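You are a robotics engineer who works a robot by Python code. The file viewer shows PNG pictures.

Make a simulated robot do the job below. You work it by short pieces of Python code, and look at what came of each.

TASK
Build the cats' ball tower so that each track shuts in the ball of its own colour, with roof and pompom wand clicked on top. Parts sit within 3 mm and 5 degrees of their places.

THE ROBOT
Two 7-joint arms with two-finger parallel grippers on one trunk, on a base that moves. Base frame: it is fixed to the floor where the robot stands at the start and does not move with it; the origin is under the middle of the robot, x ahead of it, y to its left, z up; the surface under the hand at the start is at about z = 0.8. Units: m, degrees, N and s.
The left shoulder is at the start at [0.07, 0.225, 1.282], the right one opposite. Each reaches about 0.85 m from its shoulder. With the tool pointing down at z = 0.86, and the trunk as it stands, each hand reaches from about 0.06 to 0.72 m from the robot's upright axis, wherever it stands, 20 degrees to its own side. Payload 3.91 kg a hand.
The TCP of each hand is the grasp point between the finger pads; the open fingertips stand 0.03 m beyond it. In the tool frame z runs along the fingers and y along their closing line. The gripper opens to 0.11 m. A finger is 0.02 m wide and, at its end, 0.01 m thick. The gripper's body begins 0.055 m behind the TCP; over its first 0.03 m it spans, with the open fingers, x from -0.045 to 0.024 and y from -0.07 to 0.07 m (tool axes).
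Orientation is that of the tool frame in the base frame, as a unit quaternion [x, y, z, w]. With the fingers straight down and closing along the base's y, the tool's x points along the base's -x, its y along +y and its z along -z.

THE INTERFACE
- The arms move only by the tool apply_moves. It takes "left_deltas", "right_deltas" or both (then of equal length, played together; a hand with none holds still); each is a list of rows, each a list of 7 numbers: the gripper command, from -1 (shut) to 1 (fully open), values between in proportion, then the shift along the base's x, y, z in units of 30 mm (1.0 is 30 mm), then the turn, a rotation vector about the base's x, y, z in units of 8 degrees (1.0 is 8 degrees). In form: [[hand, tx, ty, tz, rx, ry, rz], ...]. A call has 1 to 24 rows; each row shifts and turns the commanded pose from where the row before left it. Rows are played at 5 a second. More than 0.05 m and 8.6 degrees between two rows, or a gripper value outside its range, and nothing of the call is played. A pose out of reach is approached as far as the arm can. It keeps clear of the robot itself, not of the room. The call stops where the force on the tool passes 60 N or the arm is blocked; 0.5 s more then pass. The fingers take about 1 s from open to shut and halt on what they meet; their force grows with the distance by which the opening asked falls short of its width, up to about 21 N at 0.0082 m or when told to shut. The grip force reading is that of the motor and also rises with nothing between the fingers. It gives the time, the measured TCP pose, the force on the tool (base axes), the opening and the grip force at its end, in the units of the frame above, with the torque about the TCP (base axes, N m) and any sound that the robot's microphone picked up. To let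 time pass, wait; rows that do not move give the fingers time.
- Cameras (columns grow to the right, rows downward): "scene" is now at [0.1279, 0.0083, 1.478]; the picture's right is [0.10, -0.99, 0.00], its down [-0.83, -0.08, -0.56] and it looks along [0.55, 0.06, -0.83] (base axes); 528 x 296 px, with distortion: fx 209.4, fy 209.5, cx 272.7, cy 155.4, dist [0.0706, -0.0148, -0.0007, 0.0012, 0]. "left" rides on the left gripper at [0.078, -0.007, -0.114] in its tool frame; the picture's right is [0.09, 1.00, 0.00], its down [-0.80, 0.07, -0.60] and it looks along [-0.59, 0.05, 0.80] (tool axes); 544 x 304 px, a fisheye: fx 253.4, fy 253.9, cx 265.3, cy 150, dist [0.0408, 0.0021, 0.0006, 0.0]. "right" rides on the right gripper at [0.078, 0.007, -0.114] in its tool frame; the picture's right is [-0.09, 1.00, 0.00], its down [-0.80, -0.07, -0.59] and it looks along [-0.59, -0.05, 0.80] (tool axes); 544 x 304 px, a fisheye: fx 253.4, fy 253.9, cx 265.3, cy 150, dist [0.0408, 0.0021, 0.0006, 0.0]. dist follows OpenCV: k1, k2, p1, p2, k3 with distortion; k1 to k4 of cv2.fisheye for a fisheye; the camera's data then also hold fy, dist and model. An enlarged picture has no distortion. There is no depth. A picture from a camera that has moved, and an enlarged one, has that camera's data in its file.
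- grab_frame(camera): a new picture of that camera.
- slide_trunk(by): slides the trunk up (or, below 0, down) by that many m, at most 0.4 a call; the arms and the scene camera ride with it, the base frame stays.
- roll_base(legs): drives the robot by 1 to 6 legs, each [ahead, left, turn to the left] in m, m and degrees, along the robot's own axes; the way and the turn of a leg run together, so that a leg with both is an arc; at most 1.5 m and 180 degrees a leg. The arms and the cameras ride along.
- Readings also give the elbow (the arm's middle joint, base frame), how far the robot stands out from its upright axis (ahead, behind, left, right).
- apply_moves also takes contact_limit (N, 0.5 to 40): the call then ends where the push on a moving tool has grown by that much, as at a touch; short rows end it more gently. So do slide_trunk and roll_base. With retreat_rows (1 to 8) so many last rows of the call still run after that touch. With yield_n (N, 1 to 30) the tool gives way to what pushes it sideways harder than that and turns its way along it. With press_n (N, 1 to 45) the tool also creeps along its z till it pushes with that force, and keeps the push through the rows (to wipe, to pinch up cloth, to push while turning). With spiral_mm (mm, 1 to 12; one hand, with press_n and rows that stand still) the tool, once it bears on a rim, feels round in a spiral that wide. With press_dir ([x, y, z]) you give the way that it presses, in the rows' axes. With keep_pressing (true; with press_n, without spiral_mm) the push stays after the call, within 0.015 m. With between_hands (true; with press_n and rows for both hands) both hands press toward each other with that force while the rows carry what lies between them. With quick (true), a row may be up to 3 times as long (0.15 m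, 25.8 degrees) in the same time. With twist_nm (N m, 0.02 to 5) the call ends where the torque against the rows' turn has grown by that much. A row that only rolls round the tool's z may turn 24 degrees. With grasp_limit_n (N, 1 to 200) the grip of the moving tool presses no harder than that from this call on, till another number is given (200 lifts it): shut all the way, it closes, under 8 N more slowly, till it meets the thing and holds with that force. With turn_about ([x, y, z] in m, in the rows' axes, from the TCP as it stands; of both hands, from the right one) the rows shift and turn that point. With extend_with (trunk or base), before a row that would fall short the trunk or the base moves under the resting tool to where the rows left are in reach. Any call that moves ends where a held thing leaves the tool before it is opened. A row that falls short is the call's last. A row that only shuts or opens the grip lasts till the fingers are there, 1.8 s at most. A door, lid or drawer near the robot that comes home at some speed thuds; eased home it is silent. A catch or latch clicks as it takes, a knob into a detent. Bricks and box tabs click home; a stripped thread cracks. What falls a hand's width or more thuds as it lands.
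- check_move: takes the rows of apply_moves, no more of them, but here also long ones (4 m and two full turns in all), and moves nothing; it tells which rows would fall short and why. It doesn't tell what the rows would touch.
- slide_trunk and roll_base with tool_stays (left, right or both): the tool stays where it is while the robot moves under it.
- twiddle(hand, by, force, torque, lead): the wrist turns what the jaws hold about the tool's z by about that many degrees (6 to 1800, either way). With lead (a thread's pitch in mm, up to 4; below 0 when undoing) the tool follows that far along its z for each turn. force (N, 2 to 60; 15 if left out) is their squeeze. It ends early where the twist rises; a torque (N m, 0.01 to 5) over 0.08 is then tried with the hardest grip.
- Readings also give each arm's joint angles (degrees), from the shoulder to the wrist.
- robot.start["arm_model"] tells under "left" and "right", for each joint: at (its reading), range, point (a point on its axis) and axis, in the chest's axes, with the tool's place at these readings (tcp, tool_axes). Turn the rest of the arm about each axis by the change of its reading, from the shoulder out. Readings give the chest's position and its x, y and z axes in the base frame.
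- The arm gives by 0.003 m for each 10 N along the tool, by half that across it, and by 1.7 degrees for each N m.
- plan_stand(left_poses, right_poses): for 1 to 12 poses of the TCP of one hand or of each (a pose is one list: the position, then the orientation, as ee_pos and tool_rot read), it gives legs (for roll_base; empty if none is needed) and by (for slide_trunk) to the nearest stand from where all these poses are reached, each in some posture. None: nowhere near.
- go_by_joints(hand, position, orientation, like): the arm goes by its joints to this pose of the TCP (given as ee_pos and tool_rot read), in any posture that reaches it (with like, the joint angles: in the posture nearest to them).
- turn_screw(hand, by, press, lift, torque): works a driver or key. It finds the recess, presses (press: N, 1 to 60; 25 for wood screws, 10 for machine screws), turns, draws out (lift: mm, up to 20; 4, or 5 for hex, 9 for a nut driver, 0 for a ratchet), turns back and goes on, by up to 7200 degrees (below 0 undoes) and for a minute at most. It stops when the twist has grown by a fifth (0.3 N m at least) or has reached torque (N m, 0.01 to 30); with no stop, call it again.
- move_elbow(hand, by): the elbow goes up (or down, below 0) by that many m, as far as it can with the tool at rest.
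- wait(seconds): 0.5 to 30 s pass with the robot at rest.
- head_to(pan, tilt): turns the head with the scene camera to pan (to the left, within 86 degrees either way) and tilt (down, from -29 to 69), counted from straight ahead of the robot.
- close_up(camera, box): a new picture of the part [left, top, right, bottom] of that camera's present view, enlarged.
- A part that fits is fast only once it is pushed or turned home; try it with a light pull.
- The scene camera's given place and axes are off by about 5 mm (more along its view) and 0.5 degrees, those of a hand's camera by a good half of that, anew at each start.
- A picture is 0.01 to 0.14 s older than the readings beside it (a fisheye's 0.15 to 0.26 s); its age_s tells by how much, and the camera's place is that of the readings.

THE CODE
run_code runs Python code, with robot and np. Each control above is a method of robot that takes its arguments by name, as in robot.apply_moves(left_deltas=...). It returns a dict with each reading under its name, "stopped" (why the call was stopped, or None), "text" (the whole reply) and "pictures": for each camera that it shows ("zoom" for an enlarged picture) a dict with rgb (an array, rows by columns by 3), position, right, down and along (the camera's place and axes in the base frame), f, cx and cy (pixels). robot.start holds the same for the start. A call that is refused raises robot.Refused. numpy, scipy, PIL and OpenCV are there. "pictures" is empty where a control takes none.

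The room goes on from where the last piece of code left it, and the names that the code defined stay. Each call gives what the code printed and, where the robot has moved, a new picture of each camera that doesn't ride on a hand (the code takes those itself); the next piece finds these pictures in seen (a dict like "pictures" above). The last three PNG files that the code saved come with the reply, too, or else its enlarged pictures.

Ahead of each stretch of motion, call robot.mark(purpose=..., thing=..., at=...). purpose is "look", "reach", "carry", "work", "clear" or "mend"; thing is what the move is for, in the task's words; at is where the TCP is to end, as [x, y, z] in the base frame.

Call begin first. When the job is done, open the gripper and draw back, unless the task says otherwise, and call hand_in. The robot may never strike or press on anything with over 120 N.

Request:
begin()

```text
The code runs in /workdir/runs/start0.
clock: 0.0
left_ee_pos: [0.3848, 0.3006, 1.1384]
left_tool_rot: [0.0, 1.0, 0.0, -0.001]
left_contact_force: [0.8, -0.3, 0.4]
left_wrist_torque: [0.01, -0.06, 0.01]
left_width: 0.1099
left_finger_force: 0.1
left_joint angles: [-17.1, 125.9, 27.5, 124.9, -73.5, 30.8, 143.6]
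left_elbow: [0.1441, 0.4659, 1.4518]
right_ee_pos: [0.4199, -0.1407, 1.0883]
right_tool_rot: [0.001, 1.0, -0.001, 0.0]
right_contact_force: [-0.3, 0.1, 0.0]
right_wrist_torque: [0.01, 0.01, 0.0]
right_width: 0.1097
right_finger_force: 0.2
right_joint angles: [113.7, 39.8, -103.6, 116.1, -83.7, 16.8, 165.0]
right_elbow: [0.2955, -0.4008, 1.3753]
trunk travel left (down, up): [-0.777, 0.163]
robot x, y, heading: [0.0027, 0.0005, -0.1]
stands out: [0.466, 0.265, 0.544, 0.471]
chest position: [0.0049, 0.0013, 1.2825]
chest axes: [[1.0, 0.0, -0.0035], [0.0, 1.0, -0.0006], [0.0035, 0.0006, 1.0]]
head pan, tilt: [5.8, 55.9]
at 0 s; pictures: scene
```

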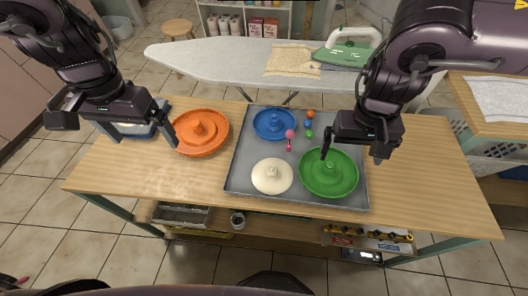

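```python
from PIL import Image
print(robot.start.keys())
def sv(p,name):
    Image.fromarray(np.asarray(p['rgb']).astype(np.uint8)).save(name)
r=robot.close_up(camera='scene',box=[150,80,390,215]); z=r['pictures']['zoom']; print({k:v for k,v in z.items() if k!='rgb'}, z['rgb'].shape); sv(z,'a.png'); Z0=z
r=robot.close_up(camera='scene',box=[160,100,250,165]); Z1=r['pictures']['zoom']; sv(Z1,'b.png')
r=robot.close_up(camera='scene',box=[240,100,330,160]); Z2=r['pictures']['zoom']; sv(Z2,'c.png')
print(r['text'])
```

```text
dict_keys(['stopped', 'text', 'clock', 'left_ee_pos', 'left_tool_rot', 'left_contact_force', 'left_wrist_torque', 'left_width', 'left_finger_force', 'left_joint angles', 'left_elbow', 'right_ee_pos', 'right_tool_rot', 'right_contact_force', 'right_wrist_torque', 'right_width', 'right_finger_force', 'right_joint angles', 'right_elbow', 'trunk travel left (down, up)', 'robot x, y, heading', 'stands out', 'chest position', 'chest axes', 'head pan, tilt', 'pictures', 'arm_model'])
{'position': array([0.1279, 0.0083, 1.478 ]), 'right': array([ 1.011e-01, -9.949e-01,  3.000e-04]), 'down': array([-0.8258, -0.0841, -0.5576]), 'along': array([ 0.5548,  0.0562, -0.8301]), 'f': 463.1, 'cx': 270.0, 'cy': 165.0, 'age_s': 0.047} (296, 528, 3)
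4.97 times; it has an f, cx and cy of its own
at 0 s; pictures: a.png, b.png, c.png
```

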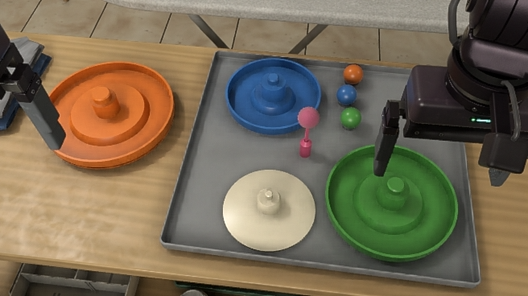

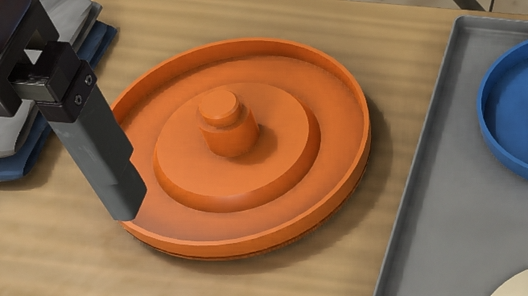

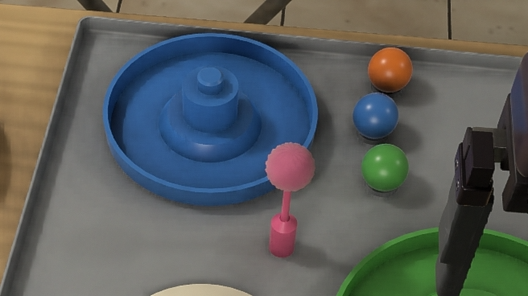

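```python
r=robot.close_up(camera='scene',box=[235,148,325,202]); Z3=r['pictures']['zoom']; sv(Z3,'a.png')
r=robot.close_up(camera='scene',box=[280,140,380,202]); Z4=r['pictures']['zoom']; sv(Z4,'b.png')
L0=robot.grab_frame(camera='left')['pictures']['left']; R0=robot.grab_frame(camera='right')['pictures']['right']
print({k:v for k,v in L0.items() if k!='rgb'})
print({k:v for k,v in R0.items() if k!='rgb'})
Image.fromarray(np.vstack([L0['rgb'],R0['rgb']])).resize((1088,1216),Image.LANCZOS).save('c.png')
print(robot.start['arm_model'])
```

```text
{'position': array([0.3079, 0.2937, 1.2495]), 'right': array([-0.0887,  0.996 ,  0.0019]), 'down': array([0.8023, 0.0703, 0.5927]), 'along': array([ 0.5902,  0.0541, -0.8054]), 'f': 253.4, 'cx': 265.3, 'cy': 150.0, 'fy': 253.9, 'dist': array([0.0408, 0.0021, 0.0006, 0.    ]), 'model': 'fisheye', 'age_s': 0.167}
{'position': array([ 0.3432, -0.1335,  1.2006]), 'right': array([ 8.830e-02,  9.961e-01, -2.000e-04]), 'down': array([ 0.8018, -0.0709,  0.5934]), 'along': array([ 0.5911, -0.0526, -0.8049]), 'f': 253.4, 'cx': 265.3, 'cy': 150.0, 'fy': 253.9, 'dist': array([0.0408, 0.0021, 0.0006, 0.    ]), 'model': 'fisheye', 'age_s': 0.22}
{'left': {'at': [-17.1, 125.89, 27.49, 124.94, -73.53, 30.85, 143.62], 'range': [[-66.0, 170.0], [-23.0, 147.0], [-147.0, 147.0], [2.0, 144.0], [-84.0, 84.0], [-115.0, 115.0], [-172.0, 172.0]], 'point': [[0.0655, 0.1542, 0.0005], [0.0655, 0.2242, 0.0006], [0.0808, 0.2971, 0.0511], [0.1358, 0.4617, 0.171], [0.3454, 0.2765, 0.113], [0.3768, 0.2993, 0.0488], [0.3771, 0.2994, -0.0062]], 'axis': [[0.0, -1.0, -0.0006], [0.9568, 0.0002, -0.2907], [-0.1704, -0.8098, -0.5614], [0.2328, 0.5206, -0.8215], [-0.6881, -0.5088, -0.5174], [-0.5931, 0.8051, -0.003], [-0.0061, -0.0008, 1.0]], 'slides': [False, False,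 False, False, False, False, False], 'tcp': [0.3779, 0.2995, -0.1412], 'tool_axes': [[-1.0, 0.0001, -0.0061], [0.0001, 1.0, 0.0008], [0.0061, 0.0008, -1.0]]}, 'right': {'at': [113.67, 39.83, -103.61, 116.05, -83.72, 16.85, 165.01], 'range': [[-66.0, 170.0], [-23.0, 147.0], [-147.0, 147.0], [2.0, 144.0], [-84.0, 84.0], [-115.0, 115.0], [-172.0, 172.0]], 'point': [[0.0655, -0.1558, 0.0003], [0.0655, -0.2258, 0.0003], [0.1287, -0.2835, 0.0282], [0.2895, -0.4031, 0.0941], [0.3902, -0.1367, 0.0707], [0.4116, -0.1423, -0.0009], [0.4119, -0.1423, -0.0559]], 'axis': [[0.0, -1.0, -0.0006], [0.4047, 0.0006, -0.9145], [0.7023, -0.6407, 0.3104], [-0.2555, 0.1801, 0.9499], [0.9228, -0.2478, 0.2952], [0.2588, 0.9659, 0.0016], [0.0058, 0.0001, -1.0]], 'slides': [False, False, False, False, False, False, False], 'tcp': [0.4127, -0.1423, -0.1909], 'tool_axes': [[-1.0, 0.0003, -0.0058], [0.0003, 1.0, 0.0001], [0.0058, 0.0001, -1.0]]}}
at 0 s; pictures: a.png, b.png, c.png
```

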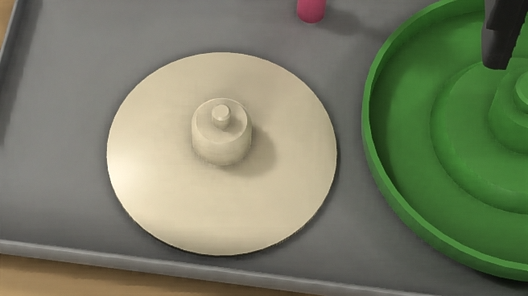

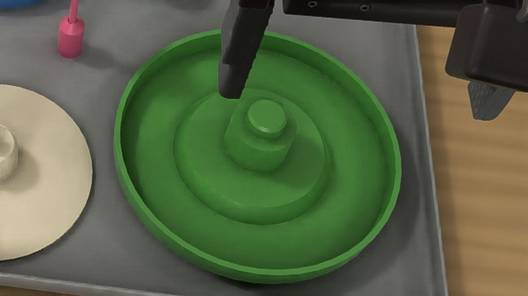

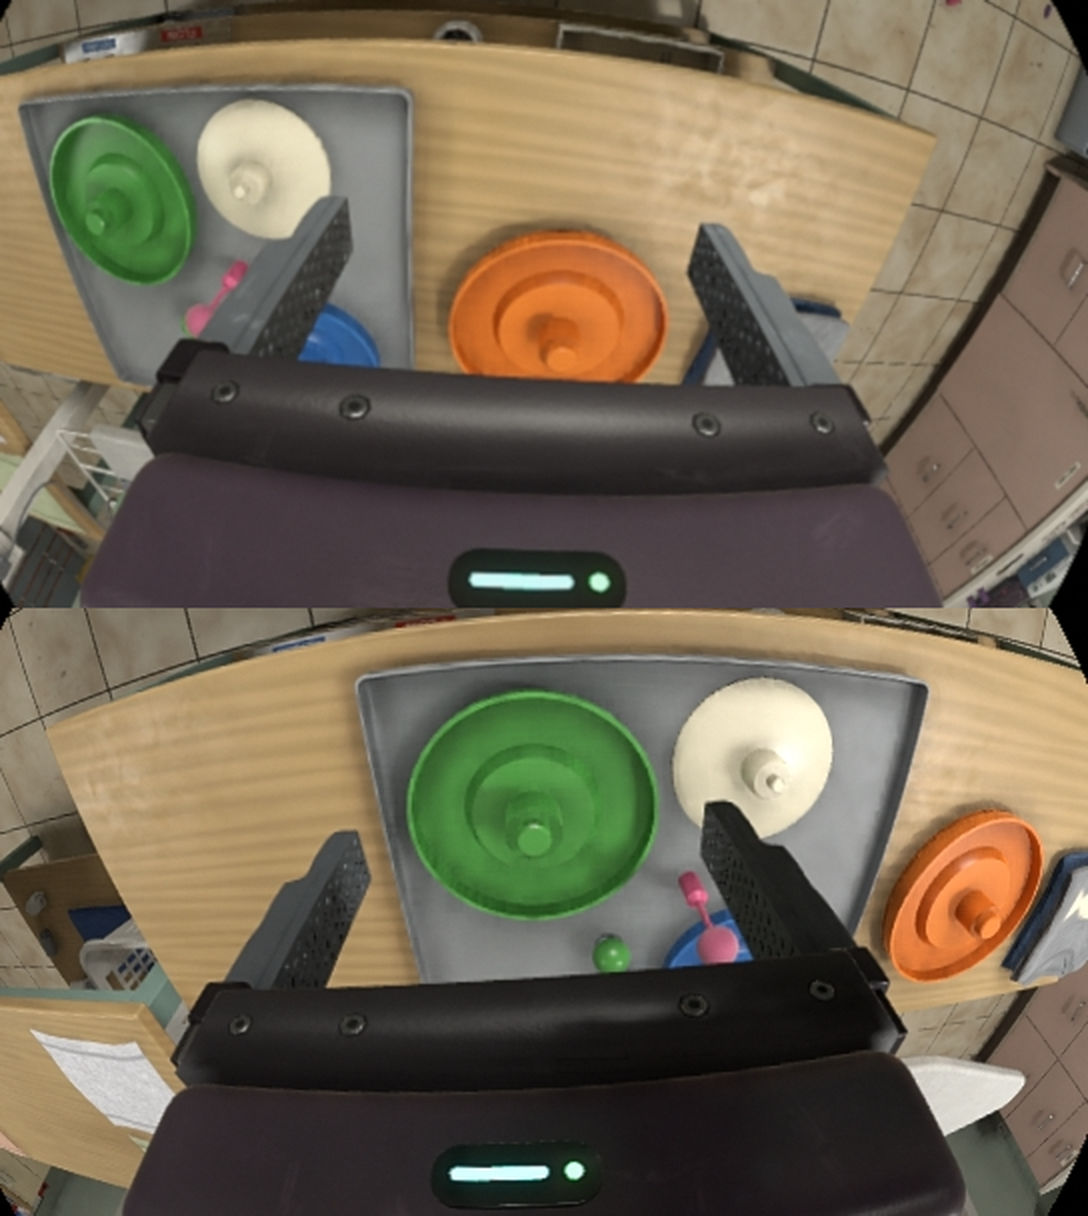

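```python
import cv2
from scipy.spatial.transform import Rotation as Rot
from scipy.optimize import least_squares
def ray(p,u,v):
    if p.get('model')=='fisheye':
        K=np.array([[p['f'],0,p['cx']],[0,p['fy'],p['cy']],[0,0,1]])
        x,y=cv2.fisheye.undistortPoints(np.array([[[u,v]]],float),K,np.array(p['dist'],float)).ravel()
    elif 'dist' in p:
        K=np.array([[p['f'],0,p['cx']],[0,p['fy'],p['cy']],[0,0,1]])
        x,y=cv2.undistortPoints(np.array([[[u,v]]],float),K,np.array(p['dist'],float)).ravel()
    else:
        x,y=(u-p['cx'])/p['f'],(v-p['cy'])/p['f']
    d=np.array(p['along'])+x*np.array(p['right'])+y*np.array(p['down'])
    return np.array(p['position']),d/np.linalg.norm(d)
def proj(p,P):
    P=np.atleast_2d(P)-np.array(p['position'])
    Q=np.stack([P@p['right'],P@p['down'],P@p['along']],1)
    if p.get('model')=='fisheye':
        K=np.array([[p['f'],0,p['cx']],[0,p['fy'],p['cy']],[0,0,1]])
        return cv2.fisheye.projectPoints(Q.reshape(-1,1,3),np.zeros(3),np.zeros(3),K,np.array(p['dist'],float))[0].reshape(-1,2)
    if 'dist' in p:
        K=np.array([[p['f'],0,p['cx']],[0,p['fy'],p['cy']],[0,0,1]])
        return cv2.projectPoints(Q.reshape(-1,1,3),np.zeros(3),np.zeros(3),K,np.array(p['dist'],float))[0].reshape(-1,2)
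    return np.stack([p['cx']+p['f']*Q[:,0]/Q[:,2],p['cy']+p['f']*Q[:,1]/Q[:,2]],1)
def onz(p,u,v,z):
    o,d=ray(p,u,v); return o+d*(z-o[2])/d[2]
def tri(*obs):
    A=np.zeros((3,3));b=np.zeros(3);rs=[]
    for p,u,v in obs:
        o,d=ray(p,u,v);M=np.eye(3)-np.outer(d,d);A+=M;b+=M@o;rs.append((o,M))
    X=np.linalg.solve(A,b)
    return X,[round(float(np.linalg.norm(M@(X-o))),4) for o,M in rs]
def cu(cam,box):
    return robot.close_up(camera=cam,box=[int(b) for b in box])['pictures']['zoom']
def up(p,s=2):
    a=p['rgb'] if isinstance(p,dict) else p
    return np.array(Image.fromarray(np.asarray(a).astype(np.uint8)).resize((a.shape[1]*s,a.shape[0]*s),Image.LANCZOS))
np.set_printoptions(precision=4,suppress=True)
ZL1=cu('left',[210,105,350,195]); ZR1=cu('right',[190,35,340,165]); ZR2=cu('right',[285,120,400,188]); ZR3=cu('right',[430,95,544,195]); ZR4=cu('right',[320,28,440,120]); ZL2=cu('left',[15,40,180,175])
for z in (ZL1,ZR1,ZR2,ZR3,ZR4,ZL2): print({k:v for k,v in z.items() if k!='rgb'},z['rgb'].shape)
Image.fromarray(np.vstack([ZL1['rgb'],ZR3['rgb']])).save('a.png')
Image.fromarray(np.vstack([ZR1['rgb'],ZR2['rgb']])).save('b.png')
Image.fromarray(np.vstack([ZR4['rgb'],ZL2['rgb']])).save('c.png')
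```

```text
{'position': array([0.3079, 0.2937, 1.2495]), 'right': array([-0.0887,  0.996 ,  0.0019]), 'down': array([0.8023, 0.0703, 0.5927]), 'along': array([ 0.5902,  0.0541, -0.8054]), 'f': 951.0, 'cx': 212.2, 'cy': 271.8, 'age_s': 0.167} (544, 544, 3)
{'position': array([ 0.3432, -0.1335,  1.2006]), 'right': array([ 0.0883,  0.9961, -0.0002]), 'down': array([ 0.8018, -0.0709,  0.5934]), 'along': array([ 0.5911, -0.0526, -0.8049]), 'f': 839.8, 'cx': 272.9, 'cy': 454.6, 'age_s': 0.22} (544, 544, 3)
{'position': array([ 0.3432, -0.1335,  1.2006]), 'right': array([ 0.0883,  0.9961, -0.0002]), 'down': array([ 0.8018, -0.0709,  0.5934]), 'along': array([ 0.5911, -0.0526, -0.8049]), 'f': 1073.8, 'cx': -83.7, 'cy': 253.0, 'age_s': 0.22} (544, 544, 3)
{'position': array([ 0.3432, -0.1335,  1.2006]), 'right': array([ 0.0883,  0.9961, -0.0002]), 'down': array([ 0.8018, -0.0709,  0.5934]), 'along': array([ 0.5911, -0.0526, -0.8049]), 'f': 523.7, 'cx': -389.4, 'cy': 289.2, 'age_s': 0.22} (544, 544, 3)
{'position': array([ 0.3432, -0.1335,  1.2006]), 'right': array([ 0.0883,  0.9961, -0.0002]), 'down': array([ 0.8018, -0.0709,  0.5934]), 'along': array([ 0.5911, -0.0526, -0.8049]), 'f': 831.6, 'cx': -183.0, 'cy': 575.3, 'age_s': 0.22} (544, 544, 3)
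{'position': array([0.3079, 0.2937, 1.2495]), 'right': array([-0.0887,  0.996 ,  0.0019]), 'down': array([0.8023, 0.0703, 0.5927]), 'along': array([ 0.5902,  0.0541, -0.8054]), 'f': 461.6, 'cx': 705.0, 'cy': 394.1, 'age_s': 0.167} (544, 544, 3)
at 0 s; pictures: a.png, b.png, c.png
```

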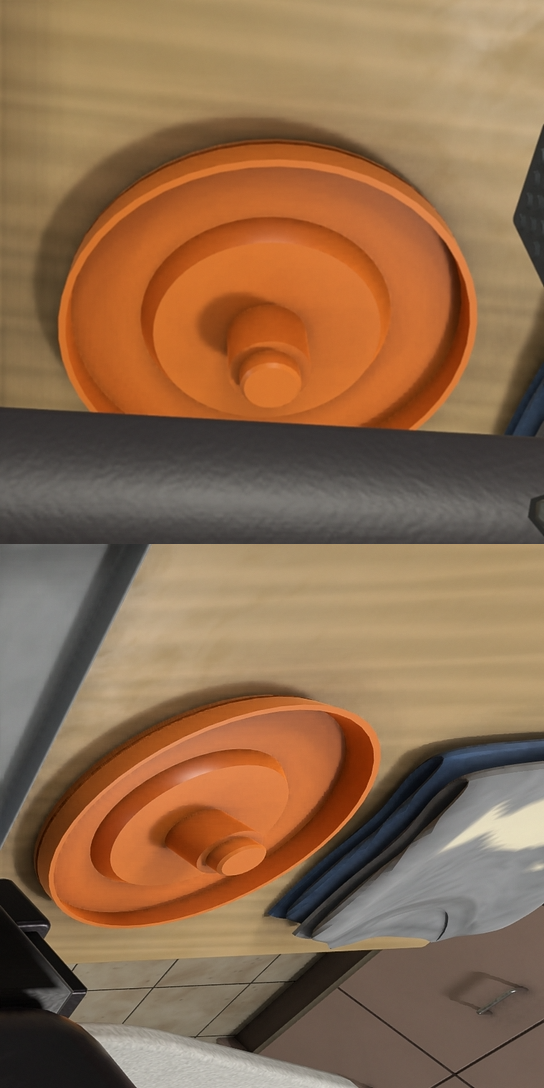

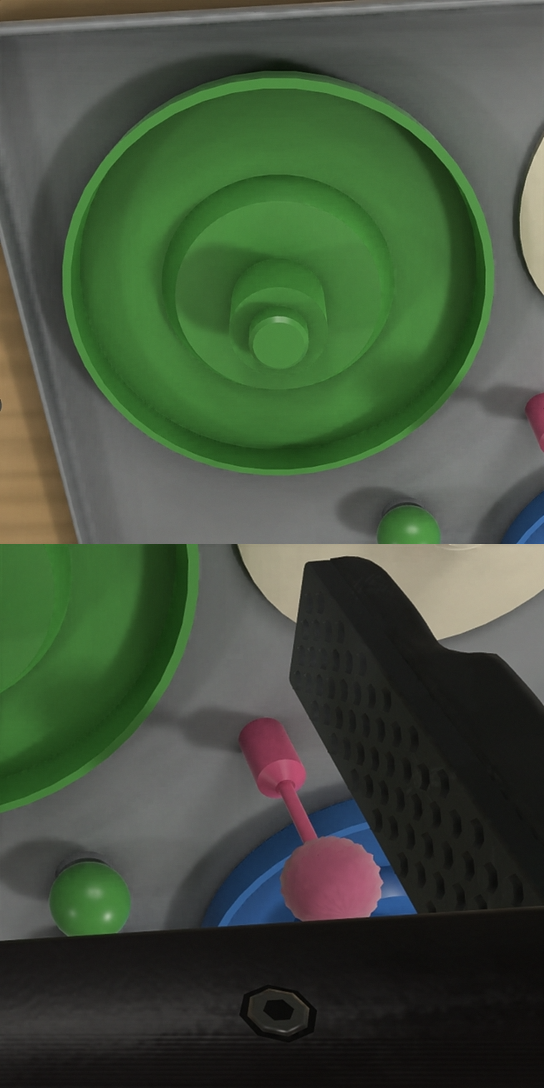

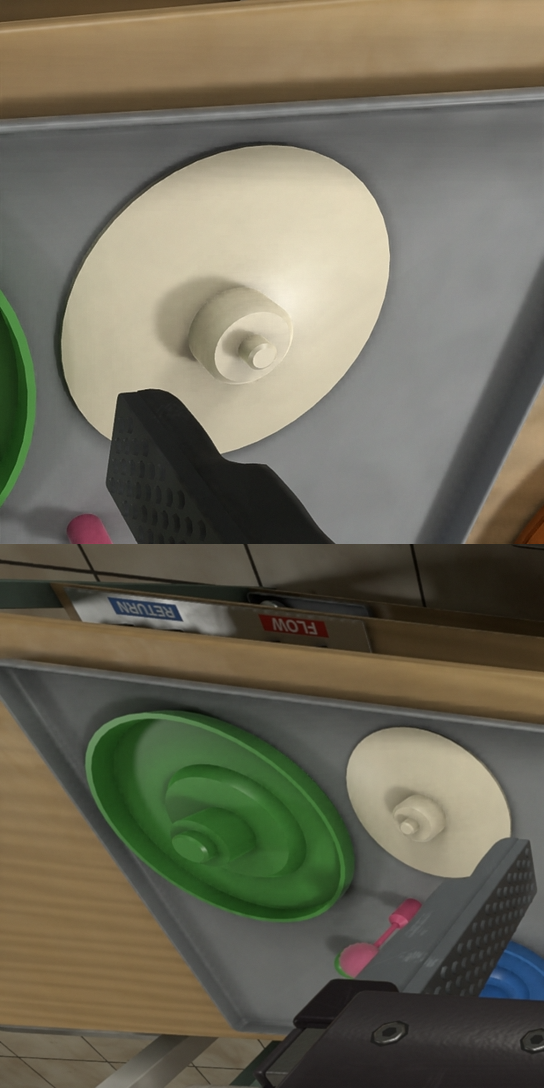

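```python
print('orange peg',tri((Z1,218,104),(ZL1,271,386),(ZR3,243,316)), tri((ZL1,271,386),(ZR3,243,316)))
print('green peg',tri((Z4,266,115),(ZR1,279,345),(ZL2,191,304)), tri((ZR1,279,345),(ZL2,191,304)))
print('roof peg',tri((Z3,221,112),(ZR4,262,356),(ZL2,407,284)), tri((ZR4,262,356),(ZL2,407,284)))
print('green ball',tri((Z2,385,167),(ZR2,90,357)))
print('pompom',tri((Z2,290,167),(ZR2,332,339),(ZL2,358,417)))
print('wand neck',tri((Z2,284.5,220),(ZR2,284,238),(ZL2,395,380)))
for n,p,u,v in [('bluepeg',Z2,209,77),('ob',Z2,390,69),('bb',Z2,375.5,116),('gb',Z2,385,167)]:
    print(n,[onz(p,u,v,z) for z in (0.82,0.83,0.87)])
Image.fromarray(up(Z1)).save('a.png');Image.fromarray(up(Z2)).save('b.png');Image.fromarray(up(ZR1)).save('c.png')
```

```text
orange peg (array([0.6592, 0.3602, 0.8685]), [0.0043, 0.0027, 0.0019]) (array([0.6603, 0.358 , 0.8689]), [0.0006, 0.0006])
green peg (array([ 0.5256, -0.1474,  0.8668]), [0.0042, 0.0016, 0.0026]) (array([ 0.5271, -0.1471,  0.8685]), [0.0005, 0.0005])
roof peg (array([0.4939, 0.0452, 0.8574]), [0.0044, 0.0018, 0.0027]) (array([0.4955, 0.0441, 0.8587]), [0.0004, 0.0004])
green ball (array([ 0.6794, -0.0831,  0.8309]), [0.0012, 0.0012])
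pompom (array([ 0.6086, -0.0064,  0.9092]), [0.0035, 0.0011, 0.0032])
wand neck (array([ 0.6096, -0.0063,  0.8456]), [0.0036, 0.0008, 0.0036])
bluepeg [array([0.7735, 0.0689, 0.82  ]), array([0.7637, 0.0679, 0.83  ]), array([0.7244, 0.0643, 0.87  ])]
ob [array([ 0.7992, -0.0882,  0.82  ]), array([ 0.789 , -0.0867,  0.83  ]), array([ 0.7482, -0.0809,  0.87  ])]
bb [array([ 0.7424, -0.0761,  0.82  ]), array([ 0.7331, -0.0748,  0.83  ]), array([ 0.6957, -0.0697,  0.87  ])]
gb [array([ 0.687 , -0.0843,  0.82  ]), array([ 0.6785, -0.0829,  0.83  ]), array([ 0.6445, -0.0773,  0.87  ])]
at 0 s; pictures: a.png, b.png, c.png
```

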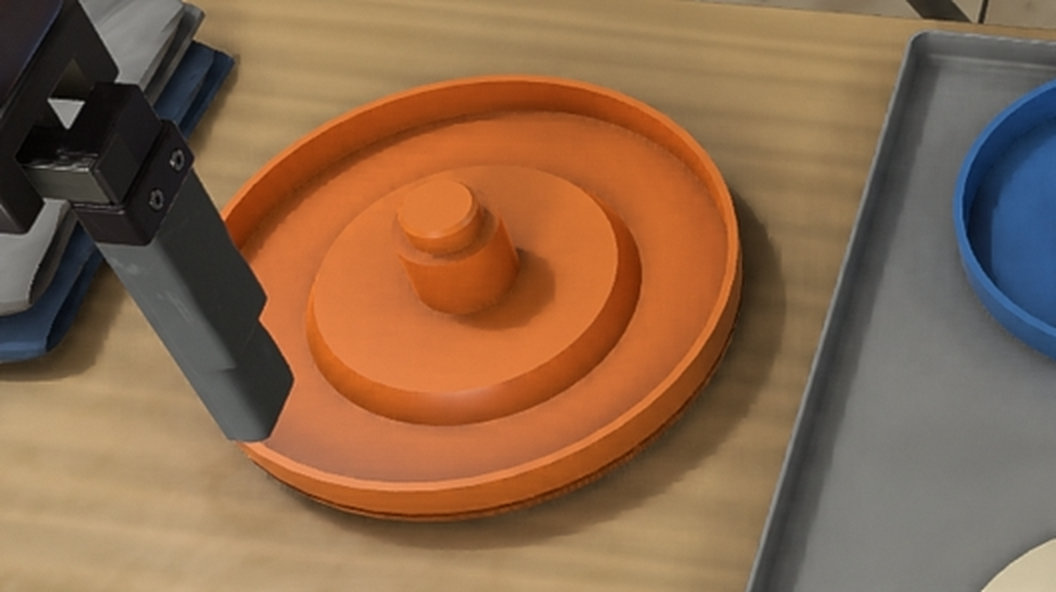

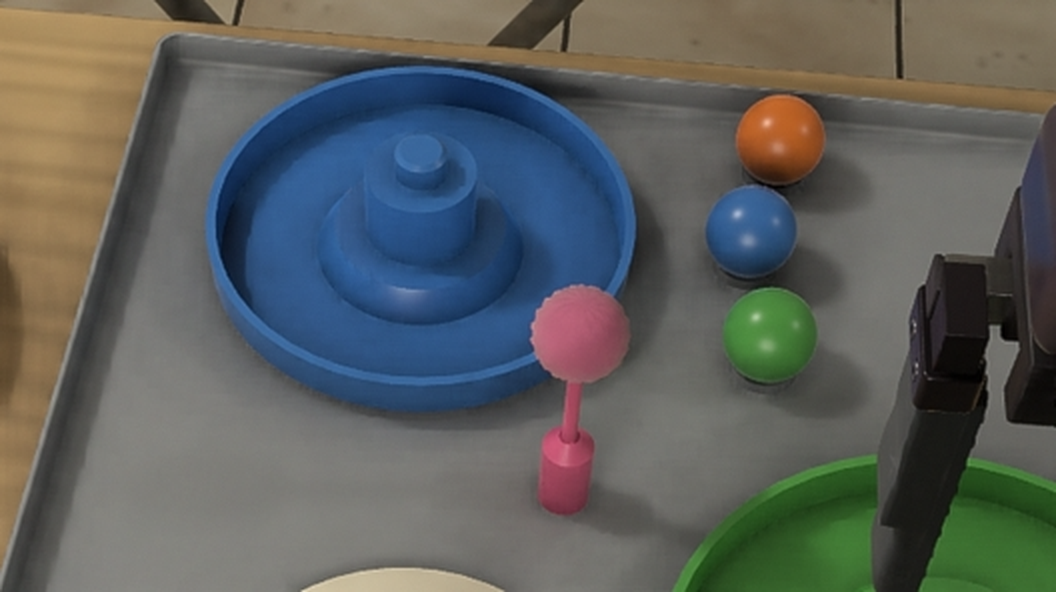

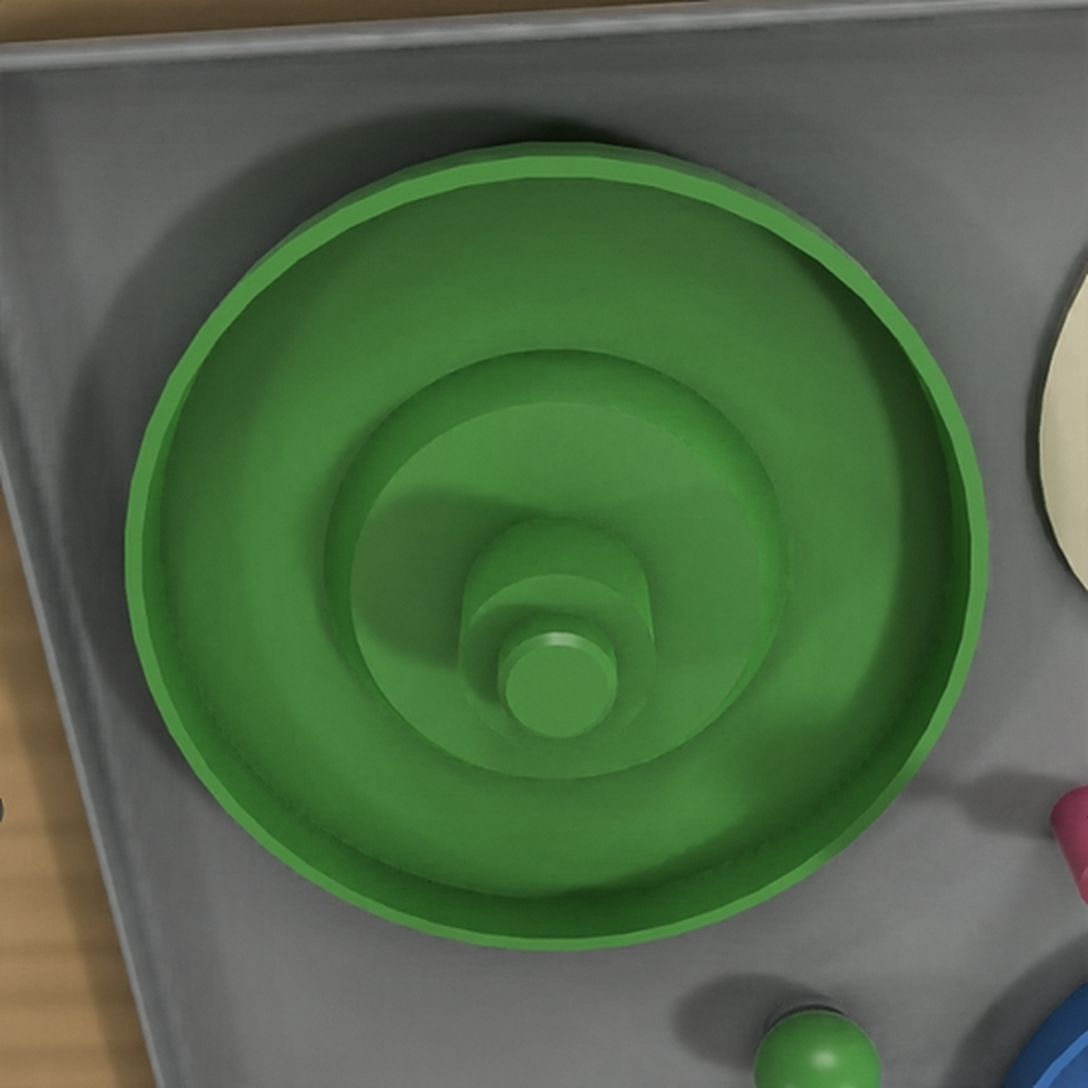

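```python
def rz(p,pts,c,s=1):
    def f(x):
        return [np.linalg.norm(onz(p,(u+.5)/s-.5,(v+.5)/s-.5,x[1])[:2]-c)-x[0] for u,v in pts]
    r=least_squares(f,[0.03,0.84]); return r.x, np.round(r.fun,4)
cg=onz(ZR1,279,345,0.8685)[:2]; print(cg)
for n,pts in dict(rim=[(125,560),(988,560),(555,950),(555,156)],pegtop=[(506,690),(610,690),(558,646),(558,738)],hubtop=[(557,574),(459,660),(655,660)],plat=[(556,402),(351,595),(762,595),(556,779)],platb=[(556,349),(325,560),(788,560)],floor=[(556,897),(162,560),(950,560)]).items():
    print('green',n,rz(ZR1,pts,cg,2))
co=onz(Z1,218,104,0.8689)[:2]; print(co)
for n,pts in dict(rim=[(510,75),(738,255),(420,491),(222,215),(600,440)],pegtop=[(400,212),(473,205),(440,179),(435,238)],hubtop=[(445,262),(500,218),(396,230)],plat=[(500,166),(617,258),(440,393),(313,305)],platb=[(641,275),(440,425),(306,325)],floor=[(520,111),(350,160),(690,170)]).items():
    print('orange',n,rz(Z1,pts,co,2))
cb=onz(Z2,209.5,77,0.8685)[:2]; print(cb)
for n,pts in dict(rim=[(430,66),(636,225),(206,225),(410,385)],pegtop=[(397,153),(442,153),(420,135),(420,172)],hubtop=[(364,175),(477,175),(420,211)],platb=[(319,250),(523,250),(420,323)],floor=[(430,104),(230,240),(612,240)]).items():
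    print('blue',n,rz(Z2,pts,cb,2))
cr=onz(ZR4,262,356,0.8587)[:2]; print(cr)
for n,pts in dict(rim=[(280,145),(389,250),(62,340),(240,448),(150,184)],hubtop=[(216,355),(291,340),(255,312),(245,383)]).items():
    print('roof',n,rz(ZR4,pts,cr,1))
for n,u,v,w in [('ob',390,69,45),('bb',375.5,116,46),('gb',385,167,47)]:
    P=onz(Z2,u,v,0.825); d=(P-Z2['position'])@Z2['along']; print(n,P,w*d/Z2['f'])
P=np.array([0.6086,-0.0064,0.9092]); d=(P-Z2['position'])@Z2['along']; print('pom',49*d/Z2['f'])
P=np.array([0.6086,-0.0064,0.825]); d=(P-Z2['position'])@Z2['along']; print('sleeve',26*d/Z2['f'], 'stem',8*d/Z2['f'])
# tray corners
print(tri((L0,407/2,92/2),(R0,924/2,(682-608)/2)), tri((L0,24/2,100/2),(R0,362/2,(680-608)/2)))
print(tri((L0,936/2,134/2),(robot.start['pictures']['scene'],61,187)), tri((R0,47/2,(725-608)/2),(robot.start['pictures']['scene'],504,238)))
S0=robot.start['pictures']['scene']
for uv in [(61,187),(504,238),(446,115),(180,98),(249,104),(224,191),(369,209),(260,84),(150,55)]: print(uv,onz(S0,*uv,0.80))
```

```text
[ 0.5265 -0.1471]
green rim (array([0.1035, 0.8299]), array([ 0.0003, -0.0003, -0.    , -0.    ]))
green pegtop (array([0.0116, 0.8696]), array([ 0.0001, -0.0001,  0.    ,  0.    ]))
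green hubtop (array([0.0225, 0.8562]), array([-0.    ,  0.0003, -0.0003]))
green plat (array([0.0502, 0.8252]), array([ 0.    ,  0.0002, -0.0003,  0.0001]))
green platb (array([0.058 , 0.8119]), array([-0.    ,  0.0002, -0.0002]))
green floor (array([0.0984, 0.8116]), array([ 0.    ,  0.0003, -0.0003]))
[0.6561 0.3632]
orange rim (array([0.1205, 0.8305]), array([ 0.0008,  0.0009, -0.0006, -0.0011,  0.0001]))
orange pegtop (array([0.0162, 0.869 ]), array([-0.001 , -0.0008,  0.0009,  0.0009]))
orange hubtop (array([0.0216, 0.8576]), array([-0.001,  0.002, -0.001]))
orange plat (array([0.0662, 0.8259]), array([-0.0001,  0.0003, -0.0002, -0.0001]))
orange platb (array([0.0739, 0.8132]), array([ 0.0006, -0.0003, -0.0003]))
orange floor (array([0.1178, 0.8086]), array([ 0.0017, -0.0015, -0.0002]))
[0.7259 0.064 ]
blue rim (array([0.0898, 0.8323]), array([-0.    ,  0.0008, -0.0008,  0.    ]))
blue pegtop (array([0.0097, 0.8691]), array([-0.0006, -0.0006,  0.0006,  0.0006]))
blue hubtop (array([0.0232, 0.8604]), array([-0.0004,  0.0004,  0.    ]))
blue platb (array([0.0434, 0.815 ]), array([-0.0009,  0.0009,  0.    ]))
blue floor (array([0.081, 0.818]), array([-0.    , -0.0009,  0.0009]))
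[0.495 0.044]
roof rim (array([0.0742, 0.8125]), array([-0.0003, -0.0002, -0.0007,  0.0003,  0.0009]))
roof hubtop (array([0.016 , 0.8496]), array([-0.0004, -0.0002,  0.0004,  0.0003]))
ob [ 0.7941 -0.0875  0.825 ] 0.039188239740697274
bb [ 0.7377 -0.0754  0.825 ] 0.03870610999815138
gb [ 0.6828 -0.0836  0.825 ] 0.03814970140984131
pom 0.034749041894878444
sleeve 0.020184452310944557 stem 0.006210600711059864
(array([0.4129, 0.1983, 0.8207]), [0.0, 0.0]) (array([ 0.3978, -0.2661,  0.8199]), [0.0015, 0.0015])
(array([0.3727, 0.7271, 0.8201]), [0.0036, 0.0036]) (array([ 0.3621, -0.6607,  0.7842]), [0.003, 0.003])
(61, 187) [0.3798 0.7543 0.8   ]
(504, 238) [ 0.359 -0.649  0.8  ]
(446, 115) [ 0.8622 -0.6607  0.8   ]
(180, 98) [0.8588 0.519  0.8   ]
(249, 104) [0.8556 0.1928 0.8   ]
(224, 191) [0.4152 0.208  0.8   ]
(369, 209) [ 0.4024 -0.2809  0.8   ]
(260, 84) [1.0024 0.1611 0.8   ]
(150, 55) [1.1716 0.7911 0.8   ]
at 0 s; pictures: none, as the robot has not moved
```

```python
D=[0,1,0,0]
poses=[[0.794,-0.0875,0.84]+D,[0.66,0.358,0.91]+D,[0.66,0.358,1.08]+D,[0.527,-0.147,0.86]+D,[0.726,0.064,0.86]+D,[0.495,0.044,0.855]+D,[0.6,0.29,0.85]+D]
print(robot.plan_stand(left_poses=poses))
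z=cu('scene',[140,170,420,296]); sv({'rgb':up(z)},'a.png'); ZB=z
z=cu('scene',[0,20,220,170]); sv({'rgb':up(z)},'b.png')
z=cu('scene',[300,40,470,180]); sv({'rgb':up(z)},'c.png')
for h in (0,0.1,0.2,0.3,0.4): print(h,onz(S0,265,271,h),onz(S0,238,286,h),onz(S0,300,284,h),onz(S0,265,246,h),onz(S0,165,240,h))
```

```text
{'stopped': None, 'text': 'legs: [[0.075, 0.0, 0.0], [0.0, 0.0, -60.0]]\nby: -0.1', 'legs': [[0.075, 0.0, 0.0], [0.0, 0.0, -60.0]], 'by': -0.1, 'pictures': {}}
0 [0.2632 0.0695 0.    ] [0.173  0.2186 0.    ] [ 0.2197 -0.1446  0.    ] [0.4018 0.0866 0.    ] [0.3788 0.7443 0.    ]
0.1 [0.254  0.0654 0.1   ] [0.1699 0.2043 0.1   ] [ 0.2135 -0.1343  0.1   ] [0.3833 0.0813 0.1   ] [0.3619 0.6945 0.1   ]
0.2 [0.2449 0.0612 0.2   ] [0.1669 0.1901 0.2   ] [ 0.2073 -0.1239  0.2   ] [0.3648 0.076  0.2   ] [0.3449 0.6447 0.2   ]
0.3 [0.2357 0.0571 0.3   ] [0.1638 0.1759 0.3   ] [ 0.2011 -0.1136  0.3   ] [0.3462 0.0707 0.3   ] [0.3279 0.5949 0.3   ]
0.4 [0.2266 0.0529 0.4   ] [0.1608 0.1617 0.4   ] [ 0.1949 -0.1032  0.4   ] [0.3277 0.0654 0.4   ] [0.3109 0.5451 0.4   ]
at 0 s; pictures: scene, a.png, b.png, c.png
```

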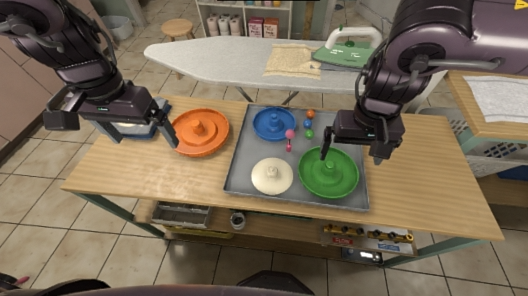

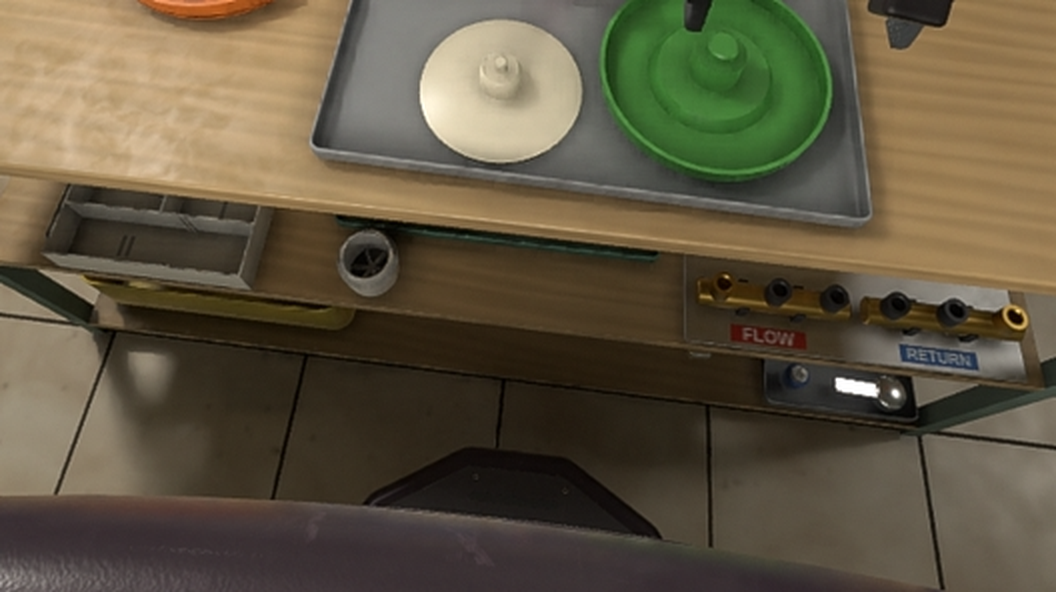

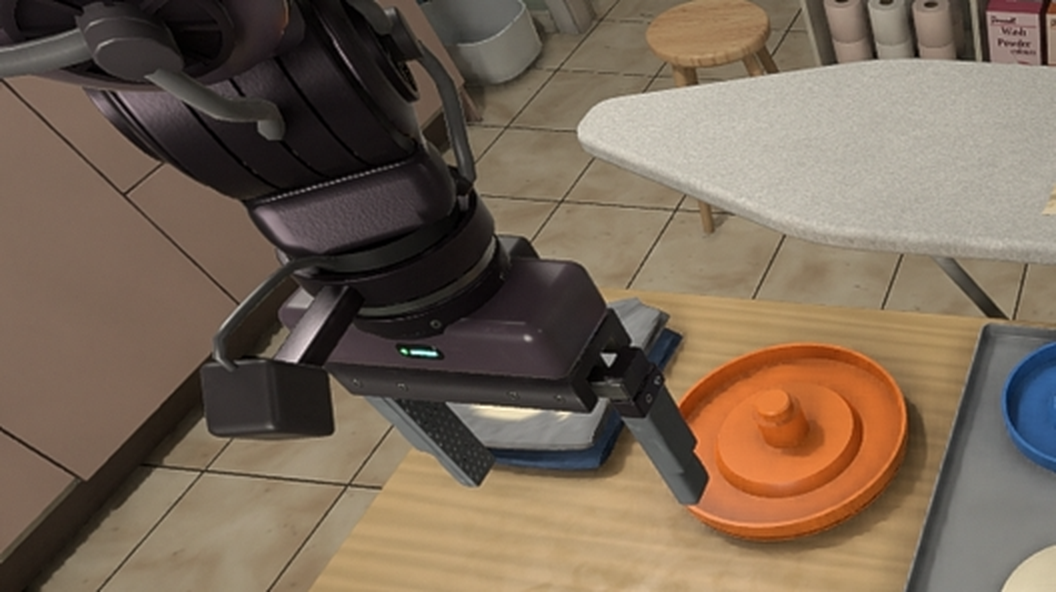

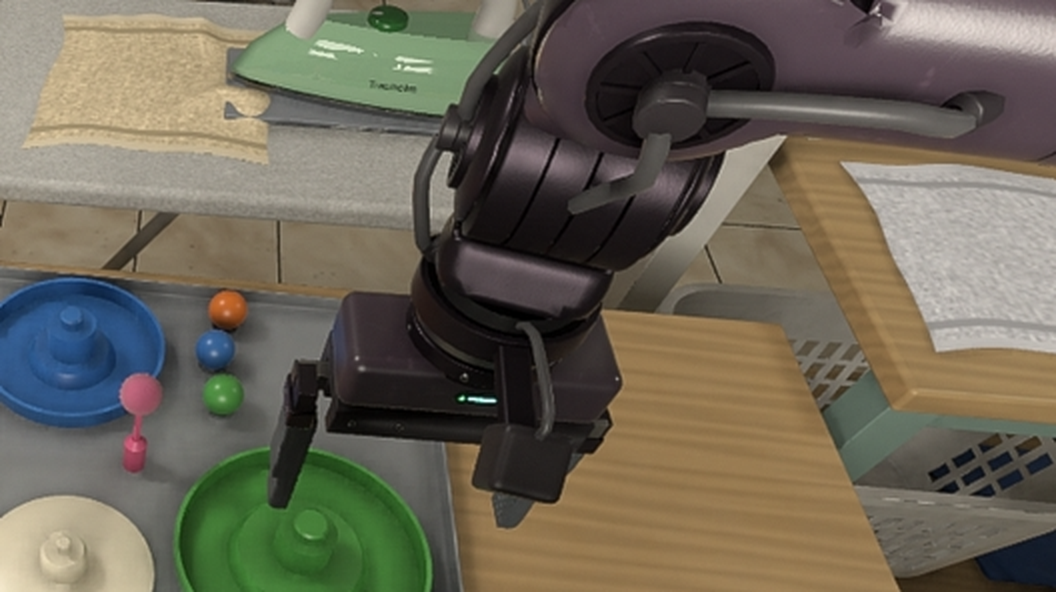

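```python
robot.mark(purpose='reach',thing='orange ball',at=[0.794,-0.0875,0.843])
r=robot.roll_base(legs=[[0.097,-0.057,-30]]); print(r['text'])
r=robot.head_to(pan=48,tilt=52); print(r['text']); last=r
```

```text
clock: 2.5
left_ee_pos: [0.5628, -0.0143, 1.1381]
left_tool_rot: [0.26, 0.966, 0.0, -0.001]
left_contact_force: [1.2, 0.6, -0.9]
left_wrist_torque: [0.04, 0.02, -0.04]
left_width: 0.1099
left_finger_force: 0.1
left_joint angles: [-17.2, 126.0, 27.5, 124.9, -73.5, 30.9, 143.6]
left_elbow: [0.4318, 0.2462, 1.4504]
right_ee_pos: [0.3686, -0.4136, 1.0876]
right_tool_rot: [0.26, 0.966, -0.001, -0.001]
right_contact_force: [-0.1, 0.0, -0.2]
right_wrist_torque: [0.0, 0.0, 0.0]
right_width: 0.1097
right_finger_force: 0.0
right_joint angles: [113.7, 39.8, -103.6, 116.0, -83.8, 16.9, 165.0]
right_elbow: [0.1301, -0.5788, 1.3731]
trunk travel left (down, up): [-0.777, 0.163]
robot x, y, heading: [0.079, -0.0834, -30.0]
stands out: [0.466, 0.265, 0.544, 0.471]
chest position: [0.0822, -0.0812, 1.2814]
chest axes: [[0.864, -0.5034, -0.0037], [0.5034, 0.864, -0.0004], [0.0034, -0.0015, 1.0]]
head pan, tilt: [5.8, 55.9]
clock: 4.0
left_ee_pos: [0.563, -0.0139, 1.138]
left_tool_rot: [0.26, 0.966, -0.001, -0.001]
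left_contact_force: [0.2, 0.5, 0.0]
left_wrist_torque: [-0.04, 0.02, -0.01]
left_width: 0.1099
left_finger_force: 0.1
left_joint angles: [-17.2, 126.0, 27.5, 124.8, -73.5, 30.9, 143.6]
left_elbow: [0.4311, 0.2484, 1.4531]
right_ee_pos: [0.3688, -0.4134, 1.0878]
right_tool_rot: [0.26, 0.966, -0.001, -0.001]
right_contact_force: [0.9, 0.2, 0.1]
right_wrist_torque: [0.0, -0.01, 0.02]
right_width: 0.1097
right_finger_force: 0.1
right_joint angles: [113.7, 39.8, -103.6, 116.0, -83.8, 16.9, 165.0]
right_elbow: [0.1301, -0.5788, 1.3731]
trunk travel left (down, up): [-0.777, 0.163]
robot x, y, heading: [0.079, -0.0834, -30.0]
stands out: [0.466, 0.265, 0.544, 0.471]
chest position: [0.0822, -0.0808, 1.2814]
chest axes: [[0.8641, -0.5033, -0.0035], [0.5033, 0.8641, -0.0006], [0.0034, -0.0012, 1.0]]
head pan, tilt: [48.0, 52.1]
at 4 s; pictures: scene
```

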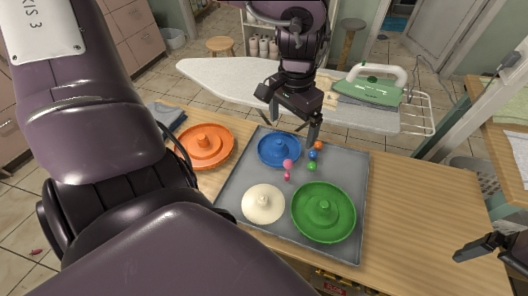

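```python
S1=seen['scene']
L1=robot.grab_frame(camera='left')['pictures']['left']; R1=robot.grab_frame(camera='right')['pictures']['right']
def zoomat(cam,full,P,w,h=None):
    u,v=proj(full,P)[0]; H,W=full['rgb'].shape[:2]
    h=h or (w*H/W if cam=='scene' else w)
    l=min(max(0,u-w/2),W-w); t=min(max(0,v-h/2),H-h)
    return cu(cam,[l,t,l+w,t+h])
Image.fromarray(up(np.vstack([L1['rgb'],R1['rgb']]))).save('a.png')
ZS5=zoomat('scene',S1,[0.69,-0.01,0.85],88); sv({'rgb':up(ZS5)},'b.png')
ZL5=zoomat('left',L1,[0.71,-0.03,0.83],130); sv({'rgb':up(ZL5)},'c.png')
```

```text
at 4 s; pictures: a.png, b.png, c.png
```

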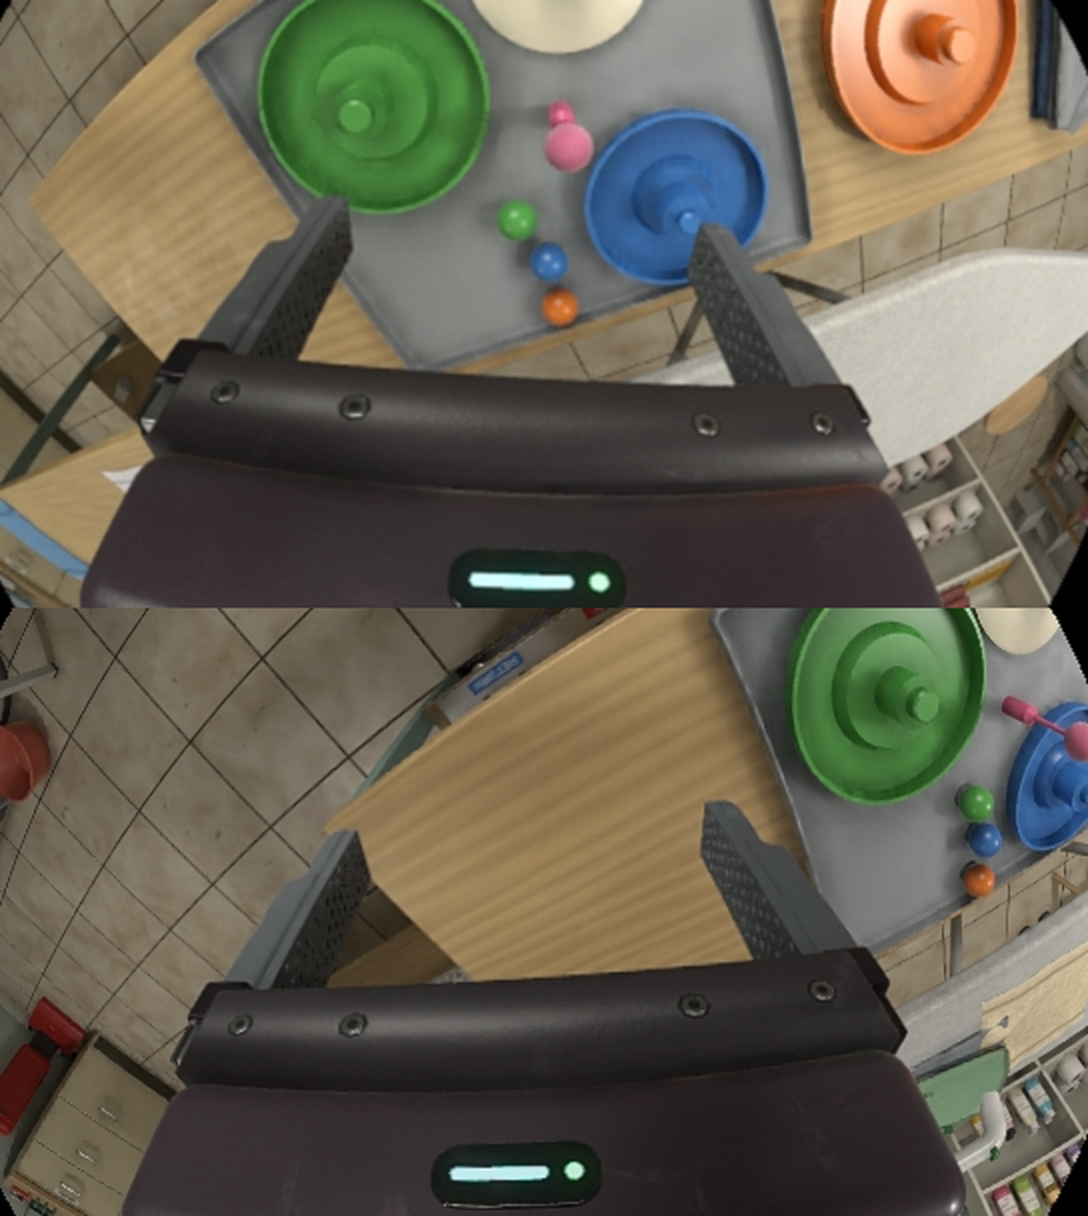

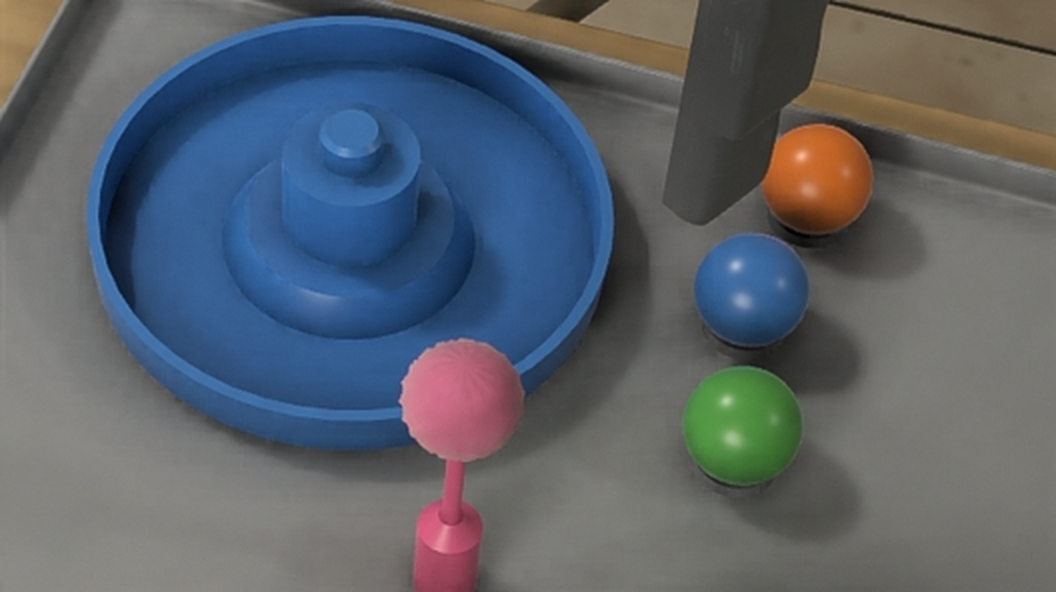

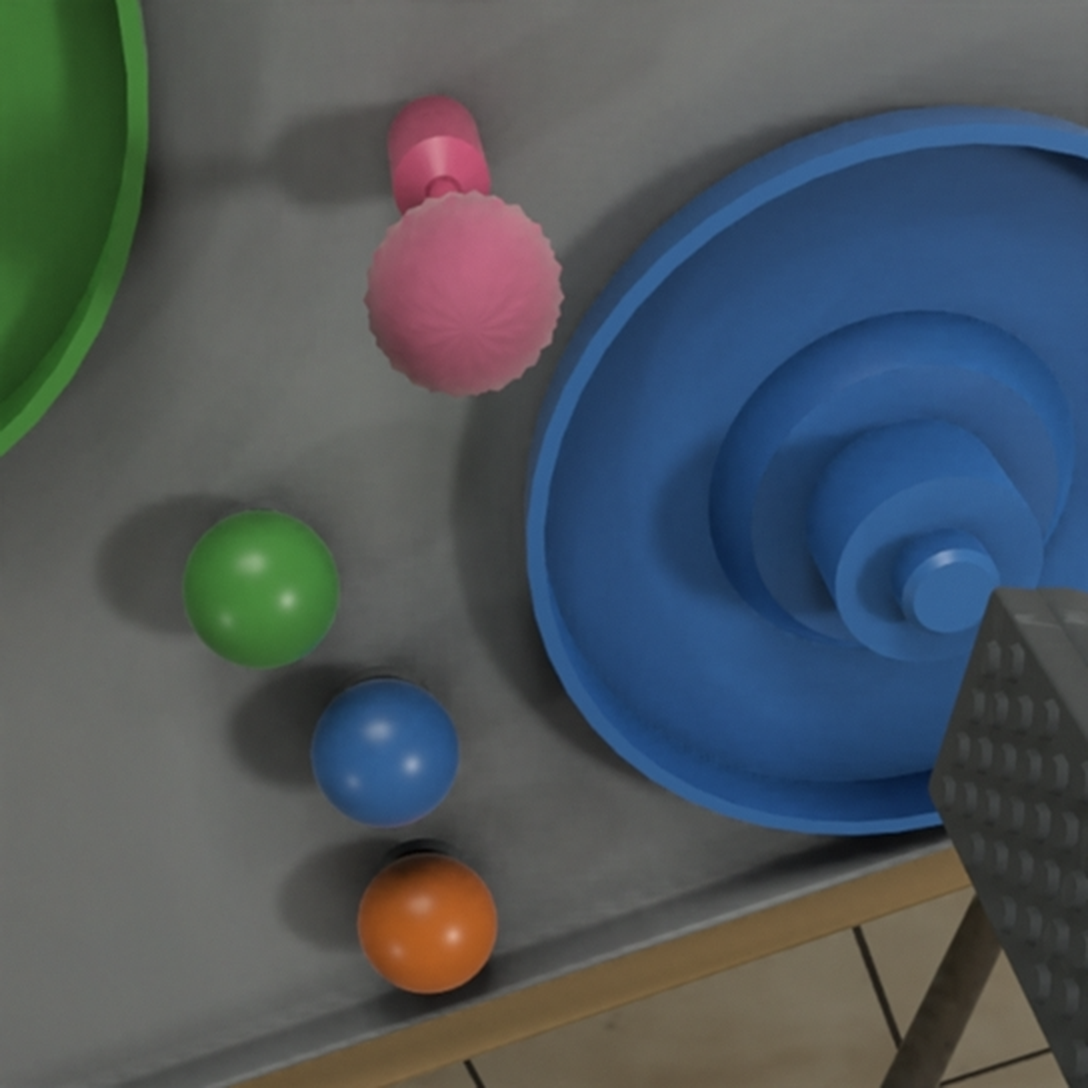

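```python
ZL6=zoomat('left',L1,[0.66,0.358,0.86],60); ZL7=zoomat('left',L1,[0.527,-0.147,0.86],70)
ZR5=zoomat('right',R1,[0.735,-0.08,0.83],70); ZR6=zoomat('right',R1,[0.55,-0.09,0.86],100)
ZS6=zoomat('scene',S1,[0.66,0.358,0.85],88); ZS7=zoomat('scene',S1,[0.51,-0.05,0.86],100)
Image.fromarray(np.hstack([ZL6['rgb'],ZL7['rgb']])).save('a.png')
Image.fromarray(np.hstack([ZR5['rgb'],ZR6['rgb']])).save('b.png')
Image.fromarray(up(np.vstack([ZS6['rgb'],ZS7['rgb']]))).save('c.png')
```

```text
at 4 s; pictures: a.png, b.png, c.png
```

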